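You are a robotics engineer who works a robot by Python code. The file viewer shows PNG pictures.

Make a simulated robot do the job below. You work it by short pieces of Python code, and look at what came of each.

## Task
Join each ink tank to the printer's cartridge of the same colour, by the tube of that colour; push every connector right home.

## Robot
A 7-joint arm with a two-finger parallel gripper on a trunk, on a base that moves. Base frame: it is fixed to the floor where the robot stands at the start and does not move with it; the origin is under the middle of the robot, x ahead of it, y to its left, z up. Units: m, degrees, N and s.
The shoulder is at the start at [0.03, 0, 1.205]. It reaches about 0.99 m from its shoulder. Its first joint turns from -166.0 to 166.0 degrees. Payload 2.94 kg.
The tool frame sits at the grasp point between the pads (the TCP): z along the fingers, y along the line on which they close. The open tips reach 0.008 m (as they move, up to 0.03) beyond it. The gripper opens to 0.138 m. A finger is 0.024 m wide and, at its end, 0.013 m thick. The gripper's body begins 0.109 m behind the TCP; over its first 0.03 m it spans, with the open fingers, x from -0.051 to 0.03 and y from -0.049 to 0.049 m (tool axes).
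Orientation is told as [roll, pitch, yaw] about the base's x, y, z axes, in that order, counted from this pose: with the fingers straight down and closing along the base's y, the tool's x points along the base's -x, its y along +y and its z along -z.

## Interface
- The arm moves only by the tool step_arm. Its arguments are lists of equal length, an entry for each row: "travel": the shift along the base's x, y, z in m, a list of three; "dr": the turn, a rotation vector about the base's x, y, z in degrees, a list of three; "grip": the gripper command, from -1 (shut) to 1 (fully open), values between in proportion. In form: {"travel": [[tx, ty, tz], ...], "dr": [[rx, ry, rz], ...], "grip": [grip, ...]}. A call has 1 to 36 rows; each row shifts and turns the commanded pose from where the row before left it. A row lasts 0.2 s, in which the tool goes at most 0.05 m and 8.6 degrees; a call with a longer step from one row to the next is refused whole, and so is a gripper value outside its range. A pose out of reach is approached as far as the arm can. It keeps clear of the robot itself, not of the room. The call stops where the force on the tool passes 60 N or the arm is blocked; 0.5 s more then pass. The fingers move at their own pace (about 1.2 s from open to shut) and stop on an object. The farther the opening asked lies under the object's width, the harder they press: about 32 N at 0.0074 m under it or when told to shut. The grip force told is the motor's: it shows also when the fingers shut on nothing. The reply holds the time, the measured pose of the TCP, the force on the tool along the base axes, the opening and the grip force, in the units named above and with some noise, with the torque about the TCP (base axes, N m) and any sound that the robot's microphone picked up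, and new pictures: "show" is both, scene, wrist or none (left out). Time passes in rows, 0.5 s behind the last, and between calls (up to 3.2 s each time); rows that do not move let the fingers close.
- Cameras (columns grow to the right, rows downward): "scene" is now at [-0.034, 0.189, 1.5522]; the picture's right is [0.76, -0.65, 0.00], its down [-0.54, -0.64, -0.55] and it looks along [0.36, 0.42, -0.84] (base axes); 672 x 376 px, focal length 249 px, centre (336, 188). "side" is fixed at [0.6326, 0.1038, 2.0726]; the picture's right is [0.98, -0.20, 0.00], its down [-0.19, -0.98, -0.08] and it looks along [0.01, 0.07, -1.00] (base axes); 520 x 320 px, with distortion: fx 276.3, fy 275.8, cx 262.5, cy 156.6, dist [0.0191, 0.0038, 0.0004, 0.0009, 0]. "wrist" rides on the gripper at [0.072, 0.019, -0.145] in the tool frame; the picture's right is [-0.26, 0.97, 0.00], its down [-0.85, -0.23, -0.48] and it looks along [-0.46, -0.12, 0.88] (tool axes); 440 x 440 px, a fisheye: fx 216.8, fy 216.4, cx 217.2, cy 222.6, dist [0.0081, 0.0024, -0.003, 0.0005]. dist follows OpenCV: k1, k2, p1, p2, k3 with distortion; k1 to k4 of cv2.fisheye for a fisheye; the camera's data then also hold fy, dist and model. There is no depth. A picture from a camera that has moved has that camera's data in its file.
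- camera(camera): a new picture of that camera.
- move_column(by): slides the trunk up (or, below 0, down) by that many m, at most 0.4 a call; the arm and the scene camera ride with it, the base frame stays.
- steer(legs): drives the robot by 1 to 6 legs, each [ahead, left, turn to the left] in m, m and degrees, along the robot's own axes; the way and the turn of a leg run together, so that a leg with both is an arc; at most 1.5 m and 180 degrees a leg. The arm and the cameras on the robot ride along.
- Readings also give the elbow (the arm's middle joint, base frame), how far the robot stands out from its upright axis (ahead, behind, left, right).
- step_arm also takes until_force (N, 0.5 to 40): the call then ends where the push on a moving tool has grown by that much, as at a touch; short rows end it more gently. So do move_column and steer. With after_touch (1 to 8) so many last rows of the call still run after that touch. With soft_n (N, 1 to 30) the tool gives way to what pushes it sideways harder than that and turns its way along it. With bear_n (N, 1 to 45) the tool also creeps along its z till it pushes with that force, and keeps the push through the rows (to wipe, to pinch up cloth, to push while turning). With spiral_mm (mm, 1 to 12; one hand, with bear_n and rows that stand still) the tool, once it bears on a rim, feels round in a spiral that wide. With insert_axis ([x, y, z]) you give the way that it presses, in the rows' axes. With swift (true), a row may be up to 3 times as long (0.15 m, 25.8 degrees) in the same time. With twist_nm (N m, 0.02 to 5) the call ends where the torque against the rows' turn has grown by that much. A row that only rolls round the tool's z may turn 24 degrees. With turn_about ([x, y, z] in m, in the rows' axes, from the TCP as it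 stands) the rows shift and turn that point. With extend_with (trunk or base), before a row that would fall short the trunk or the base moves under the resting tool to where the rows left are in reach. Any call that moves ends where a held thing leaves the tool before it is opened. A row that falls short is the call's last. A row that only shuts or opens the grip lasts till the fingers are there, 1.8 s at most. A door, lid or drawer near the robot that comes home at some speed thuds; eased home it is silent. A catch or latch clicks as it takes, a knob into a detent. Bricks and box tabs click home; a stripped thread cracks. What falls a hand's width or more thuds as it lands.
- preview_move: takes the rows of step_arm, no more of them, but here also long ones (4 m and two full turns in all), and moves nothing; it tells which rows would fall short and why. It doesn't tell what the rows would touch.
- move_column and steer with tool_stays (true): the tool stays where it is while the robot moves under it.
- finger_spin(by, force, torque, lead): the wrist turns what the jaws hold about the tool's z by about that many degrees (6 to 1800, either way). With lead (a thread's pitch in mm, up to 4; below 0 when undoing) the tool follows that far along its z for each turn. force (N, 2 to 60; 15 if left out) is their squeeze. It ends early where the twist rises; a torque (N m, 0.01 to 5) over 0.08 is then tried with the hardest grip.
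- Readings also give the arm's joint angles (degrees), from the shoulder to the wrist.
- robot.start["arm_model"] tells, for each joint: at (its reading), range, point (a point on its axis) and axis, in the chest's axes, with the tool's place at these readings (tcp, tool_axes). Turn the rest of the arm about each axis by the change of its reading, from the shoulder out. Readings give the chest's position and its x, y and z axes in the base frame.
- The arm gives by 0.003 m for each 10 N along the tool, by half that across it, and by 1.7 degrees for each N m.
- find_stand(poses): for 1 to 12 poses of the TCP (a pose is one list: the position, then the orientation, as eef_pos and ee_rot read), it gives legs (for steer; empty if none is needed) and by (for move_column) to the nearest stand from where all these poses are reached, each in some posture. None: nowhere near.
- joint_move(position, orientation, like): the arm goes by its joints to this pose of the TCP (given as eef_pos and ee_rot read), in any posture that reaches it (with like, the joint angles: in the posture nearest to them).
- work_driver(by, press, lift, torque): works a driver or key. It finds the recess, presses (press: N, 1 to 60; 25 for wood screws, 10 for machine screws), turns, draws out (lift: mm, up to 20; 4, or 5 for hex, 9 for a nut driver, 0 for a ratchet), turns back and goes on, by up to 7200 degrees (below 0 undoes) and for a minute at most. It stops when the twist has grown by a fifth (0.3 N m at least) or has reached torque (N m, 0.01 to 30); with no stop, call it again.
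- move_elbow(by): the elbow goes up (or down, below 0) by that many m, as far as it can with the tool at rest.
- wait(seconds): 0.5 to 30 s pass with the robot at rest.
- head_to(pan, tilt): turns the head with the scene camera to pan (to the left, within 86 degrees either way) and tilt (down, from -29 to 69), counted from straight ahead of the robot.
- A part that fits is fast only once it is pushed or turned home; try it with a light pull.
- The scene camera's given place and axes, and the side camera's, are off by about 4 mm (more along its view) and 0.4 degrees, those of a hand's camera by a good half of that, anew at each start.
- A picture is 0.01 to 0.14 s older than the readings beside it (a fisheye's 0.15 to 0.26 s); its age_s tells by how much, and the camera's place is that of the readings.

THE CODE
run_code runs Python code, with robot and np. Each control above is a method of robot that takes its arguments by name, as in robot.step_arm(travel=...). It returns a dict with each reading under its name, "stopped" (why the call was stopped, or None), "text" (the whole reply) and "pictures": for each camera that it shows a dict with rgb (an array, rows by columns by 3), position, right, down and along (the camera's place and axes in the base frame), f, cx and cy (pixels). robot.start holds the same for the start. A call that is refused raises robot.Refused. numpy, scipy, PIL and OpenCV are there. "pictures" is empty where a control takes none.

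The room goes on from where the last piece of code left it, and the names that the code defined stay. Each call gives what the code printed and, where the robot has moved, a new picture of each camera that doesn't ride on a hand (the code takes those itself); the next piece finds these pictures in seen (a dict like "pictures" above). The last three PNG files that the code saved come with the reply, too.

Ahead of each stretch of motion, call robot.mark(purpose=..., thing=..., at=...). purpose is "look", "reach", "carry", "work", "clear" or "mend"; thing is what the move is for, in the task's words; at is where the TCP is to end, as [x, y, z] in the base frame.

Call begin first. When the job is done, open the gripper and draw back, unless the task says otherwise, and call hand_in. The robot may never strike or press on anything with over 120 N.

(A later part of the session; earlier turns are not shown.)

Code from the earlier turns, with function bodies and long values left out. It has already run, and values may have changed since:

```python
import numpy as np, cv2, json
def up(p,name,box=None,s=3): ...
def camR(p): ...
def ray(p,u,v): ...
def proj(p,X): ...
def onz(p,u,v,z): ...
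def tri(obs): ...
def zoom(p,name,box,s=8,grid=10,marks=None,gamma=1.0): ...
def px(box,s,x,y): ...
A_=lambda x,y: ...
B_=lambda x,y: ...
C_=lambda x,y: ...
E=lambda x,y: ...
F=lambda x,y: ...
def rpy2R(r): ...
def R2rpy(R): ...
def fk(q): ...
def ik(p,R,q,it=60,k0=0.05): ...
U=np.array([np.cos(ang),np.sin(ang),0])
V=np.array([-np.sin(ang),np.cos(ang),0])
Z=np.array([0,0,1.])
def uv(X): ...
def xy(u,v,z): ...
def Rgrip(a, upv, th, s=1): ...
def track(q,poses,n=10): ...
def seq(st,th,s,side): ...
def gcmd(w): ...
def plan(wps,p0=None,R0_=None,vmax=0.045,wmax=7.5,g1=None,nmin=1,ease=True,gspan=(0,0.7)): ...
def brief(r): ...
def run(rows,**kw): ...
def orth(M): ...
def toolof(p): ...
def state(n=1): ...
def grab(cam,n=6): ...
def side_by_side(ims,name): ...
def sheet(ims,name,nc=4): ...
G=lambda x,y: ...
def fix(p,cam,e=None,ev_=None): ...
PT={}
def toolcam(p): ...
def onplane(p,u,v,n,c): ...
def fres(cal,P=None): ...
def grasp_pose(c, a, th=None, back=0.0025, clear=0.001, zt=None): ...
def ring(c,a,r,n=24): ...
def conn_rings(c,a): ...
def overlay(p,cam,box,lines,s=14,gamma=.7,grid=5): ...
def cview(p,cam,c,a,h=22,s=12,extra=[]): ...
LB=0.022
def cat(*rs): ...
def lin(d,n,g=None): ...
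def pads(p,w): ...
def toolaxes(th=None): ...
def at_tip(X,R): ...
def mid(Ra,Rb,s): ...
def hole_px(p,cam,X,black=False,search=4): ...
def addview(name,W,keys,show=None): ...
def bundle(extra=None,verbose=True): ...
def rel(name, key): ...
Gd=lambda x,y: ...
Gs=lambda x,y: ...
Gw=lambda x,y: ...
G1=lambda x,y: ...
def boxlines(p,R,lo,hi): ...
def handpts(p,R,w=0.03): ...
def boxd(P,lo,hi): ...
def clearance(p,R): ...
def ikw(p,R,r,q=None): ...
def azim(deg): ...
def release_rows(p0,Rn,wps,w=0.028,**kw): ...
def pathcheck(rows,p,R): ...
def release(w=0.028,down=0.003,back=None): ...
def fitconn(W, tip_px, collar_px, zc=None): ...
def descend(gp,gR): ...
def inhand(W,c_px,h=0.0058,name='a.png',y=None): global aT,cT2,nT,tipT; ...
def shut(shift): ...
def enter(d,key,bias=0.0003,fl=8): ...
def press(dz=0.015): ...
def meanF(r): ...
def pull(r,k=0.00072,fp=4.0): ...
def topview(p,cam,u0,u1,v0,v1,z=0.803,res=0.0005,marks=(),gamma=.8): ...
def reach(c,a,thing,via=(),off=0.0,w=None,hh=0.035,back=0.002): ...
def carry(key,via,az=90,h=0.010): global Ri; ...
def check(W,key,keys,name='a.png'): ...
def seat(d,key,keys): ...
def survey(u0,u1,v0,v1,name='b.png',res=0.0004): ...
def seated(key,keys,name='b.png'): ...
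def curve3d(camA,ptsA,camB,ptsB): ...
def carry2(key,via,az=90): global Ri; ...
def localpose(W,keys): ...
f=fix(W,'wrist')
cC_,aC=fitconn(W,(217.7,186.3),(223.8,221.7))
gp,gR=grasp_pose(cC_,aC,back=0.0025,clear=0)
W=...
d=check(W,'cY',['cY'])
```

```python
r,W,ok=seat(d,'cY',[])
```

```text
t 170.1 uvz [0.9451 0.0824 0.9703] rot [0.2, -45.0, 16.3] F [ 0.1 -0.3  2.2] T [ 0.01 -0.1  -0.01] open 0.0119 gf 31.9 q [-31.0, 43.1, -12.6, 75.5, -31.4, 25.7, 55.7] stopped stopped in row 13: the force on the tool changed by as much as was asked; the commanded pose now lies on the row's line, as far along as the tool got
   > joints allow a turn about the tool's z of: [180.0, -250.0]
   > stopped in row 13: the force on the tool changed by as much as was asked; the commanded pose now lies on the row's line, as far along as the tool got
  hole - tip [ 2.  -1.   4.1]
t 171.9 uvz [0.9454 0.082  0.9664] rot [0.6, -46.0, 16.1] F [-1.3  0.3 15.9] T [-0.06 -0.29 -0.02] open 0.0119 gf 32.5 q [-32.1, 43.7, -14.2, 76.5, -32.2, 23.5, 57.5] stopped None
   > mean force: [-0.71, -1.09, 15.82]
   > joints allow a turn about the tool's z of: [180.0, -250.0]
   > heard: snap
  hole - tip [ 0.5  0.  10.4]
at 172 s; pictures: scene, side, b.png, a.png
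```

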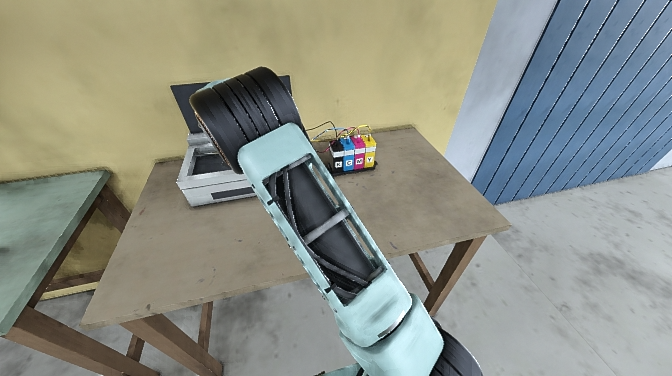

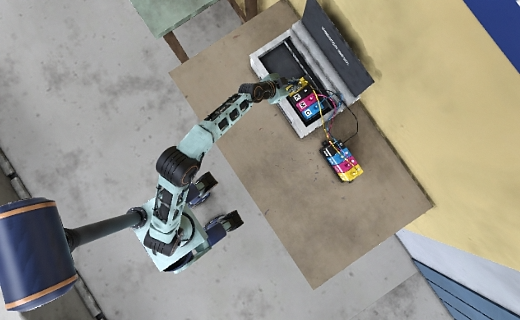

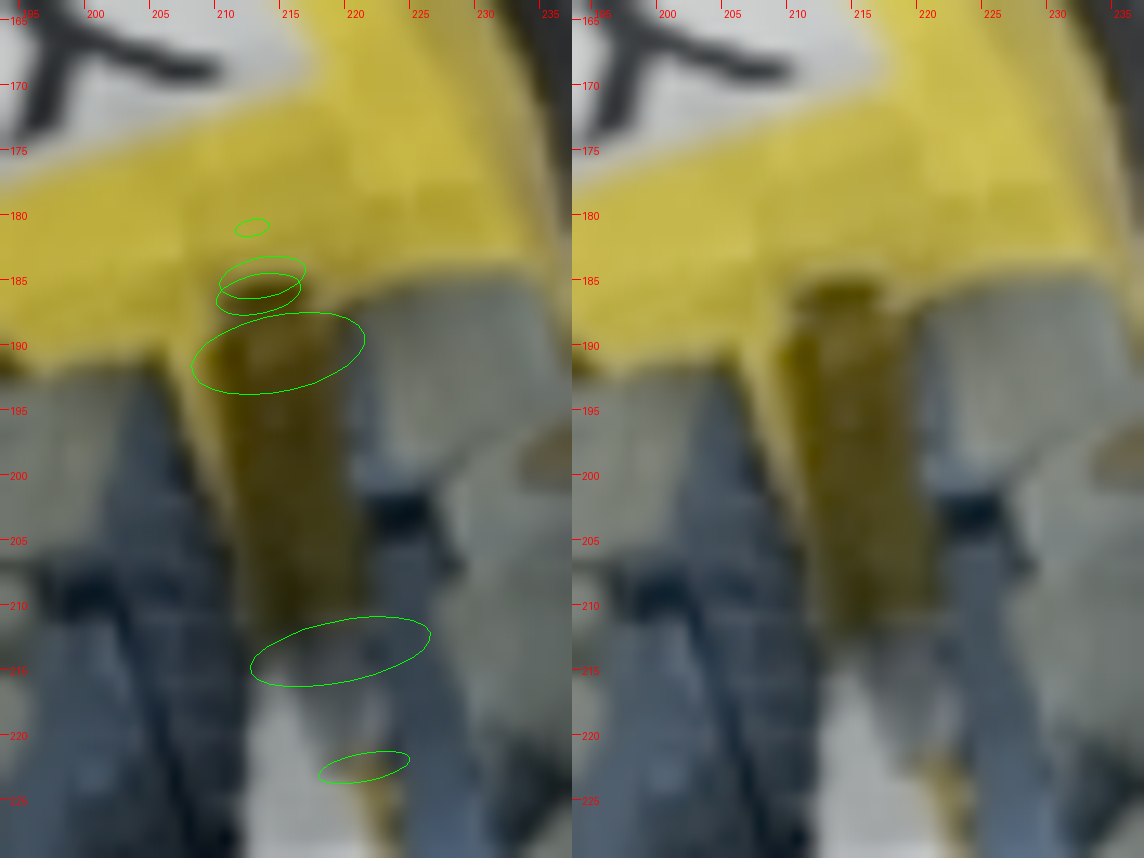

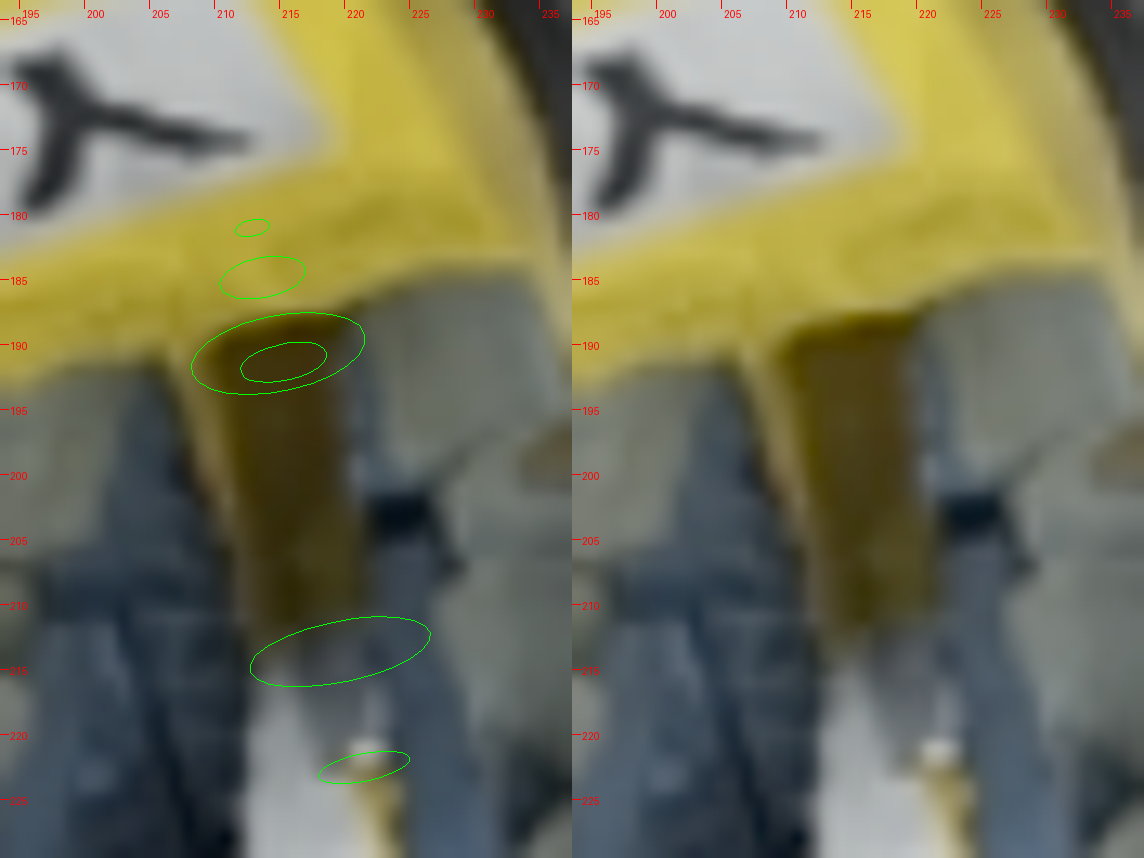

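```python
r,W=pull(r,k=0.0008); d=check(W,'cY',[])
if meanF(r)[2]<-2.0 and d[2]>0.008:
    r=release(w=0.023)
    Wh=seated('cY',[],'a.png')
    pe=xy(0.78,-0.06,1.07); Re=Rgrip(-Z,-U,45)
    robot.mark(purpose='clear',thing='tubes and printer',at=pe.round(4).tolist())
    p0,Rn=state()
    r=run(plan([(p0-0.05*U+0.03*Z,Rn),(pe,Re)],vmax=0.035,g1=1.0,gspan=(0.25,1.0)))
    Wz=grab('wrist',12); up(Wz,'b.png',None,2.6)
    f=fix(Wz,'wrist')
    sheet([cview(Wz,f,PT[k]+Z*LB/2,-Z,h=15,s=13) for k in ('tY','tM','tC','tK','cC','cM','cK','cY')],'c.png')
```

```text
t 173.2 uvz [0.9462 0.0823 0.9659] rot [0.3, -44.6, 16.4] F [ 3.3 -0.5 -4.3] T [ 0.06 -0.    0.02] open 0.0119 gf 31.5 q [-30.7, 43.4, -12.3, 75.3, -31.0, 25.9, 55.2] stopped None
   > mean force: [3.35, 1.84, -3.82]
   > joints allow a turn about the tool's z of: [180.0, -250.0]
  hole - tip [ 0.1 -0.3  8.3]
t 174.9 uvz [0.9005 0.0855 0.9962] rot [0.3, -44.6, 16.3] F [ 0.3 -0.7  0.2] T [-0.01  0.01  0.  ] open 0.0228 gf 0.0 q [-35.9, 35.5, -15.5, 84.6, -32.8, 25.7, 58.5] stopped None
   > joints allow a turn about the tool's z of: [180.0, -250.0]
t 177.3 uvz [ 0.7775 -0.0598  1.0702] rot [-0.2, -45.4, 22.8] F [-0.4  0.4  0.4] T [-0.   -0.03  0.02] open 0.1377 gf 0.0 q [-28.8, 4.7, -18.3, 116.3, -25.8, 16.0, 33.8] stopped None
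   > joints allow a turn about the tool's z of: [220.0, -210.0]
at 177 s; pictures: scene, side, a.png, b.png, c.png
```

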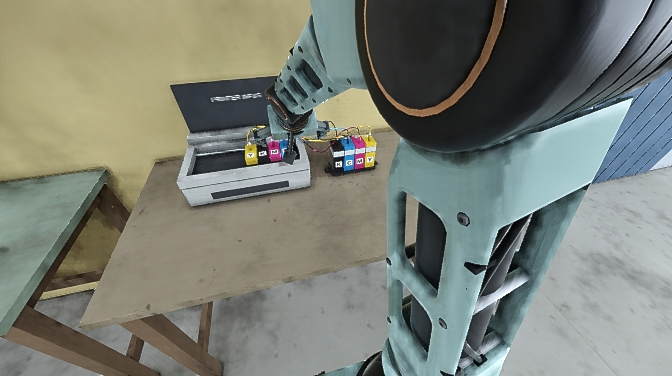

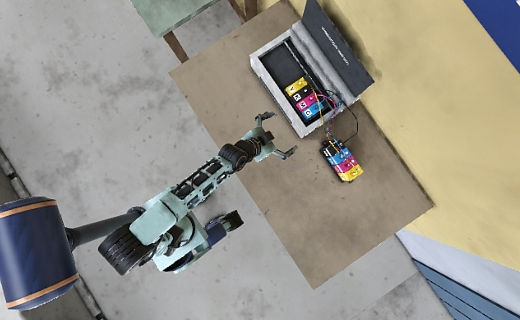

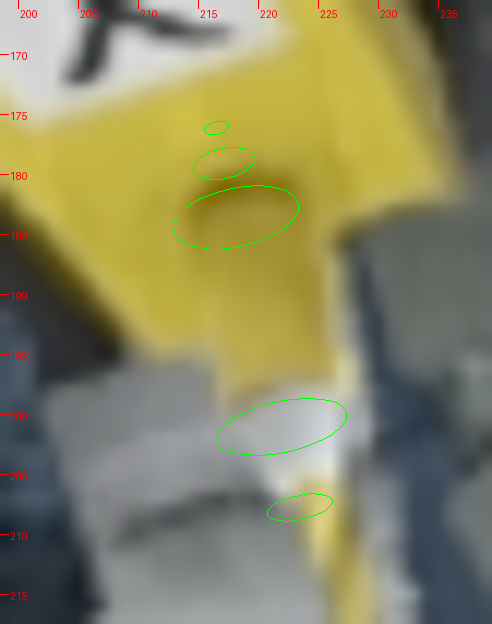

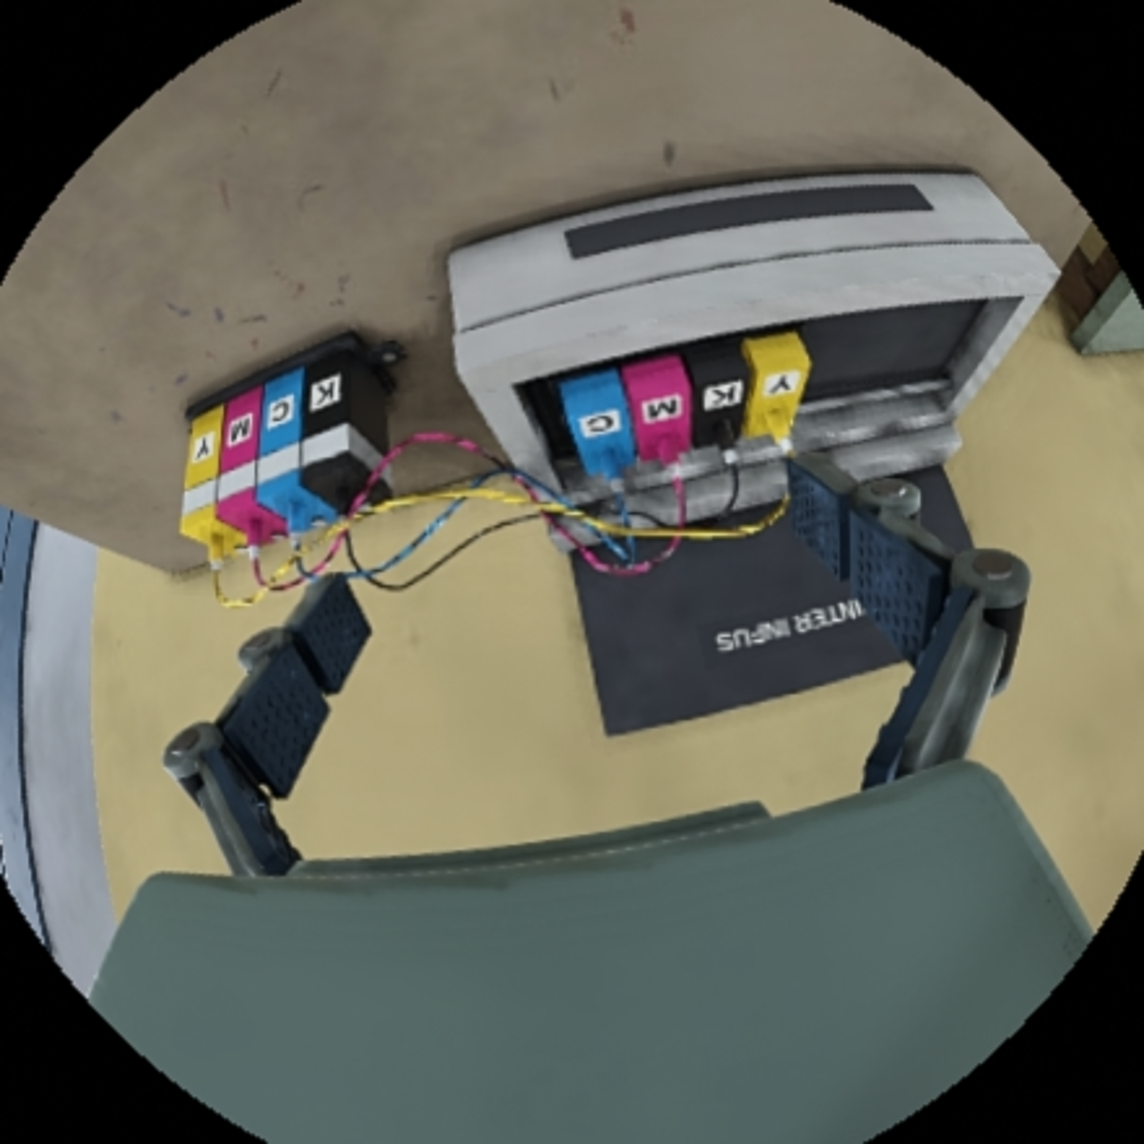

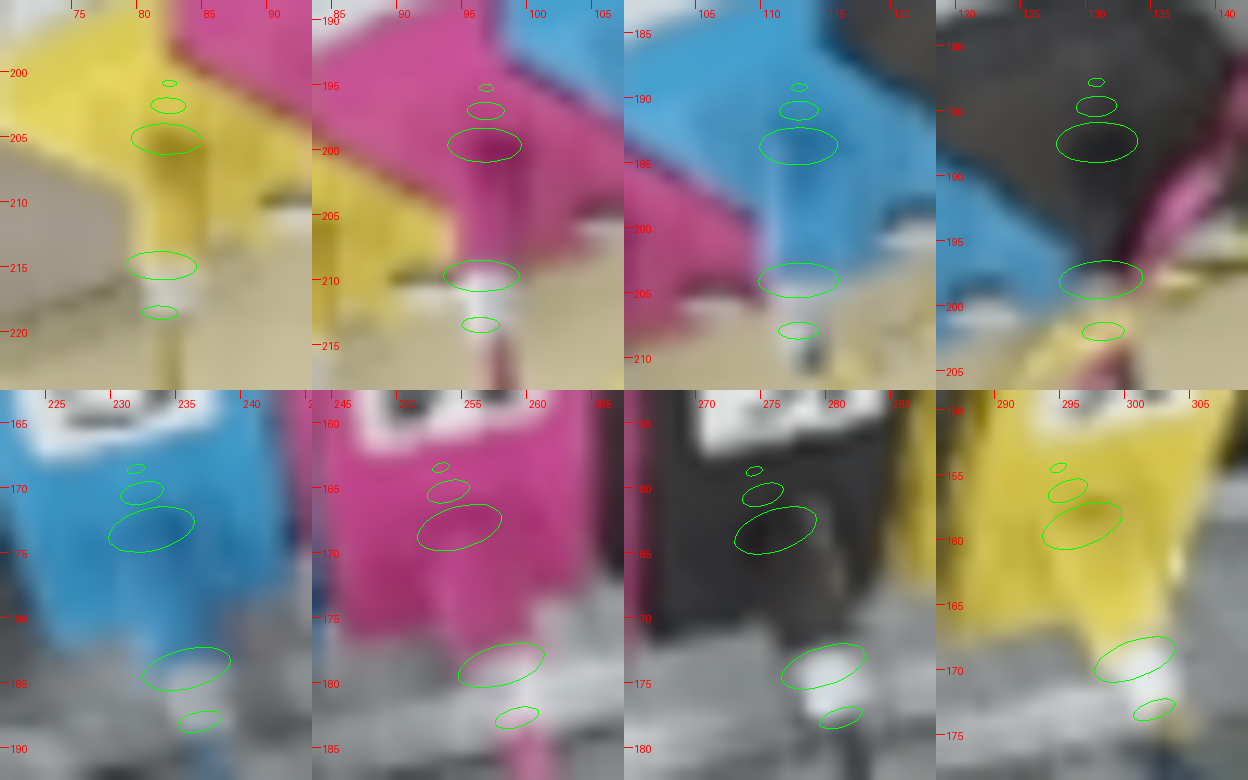

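Request:
hand_in()

```text
Handed in.
```

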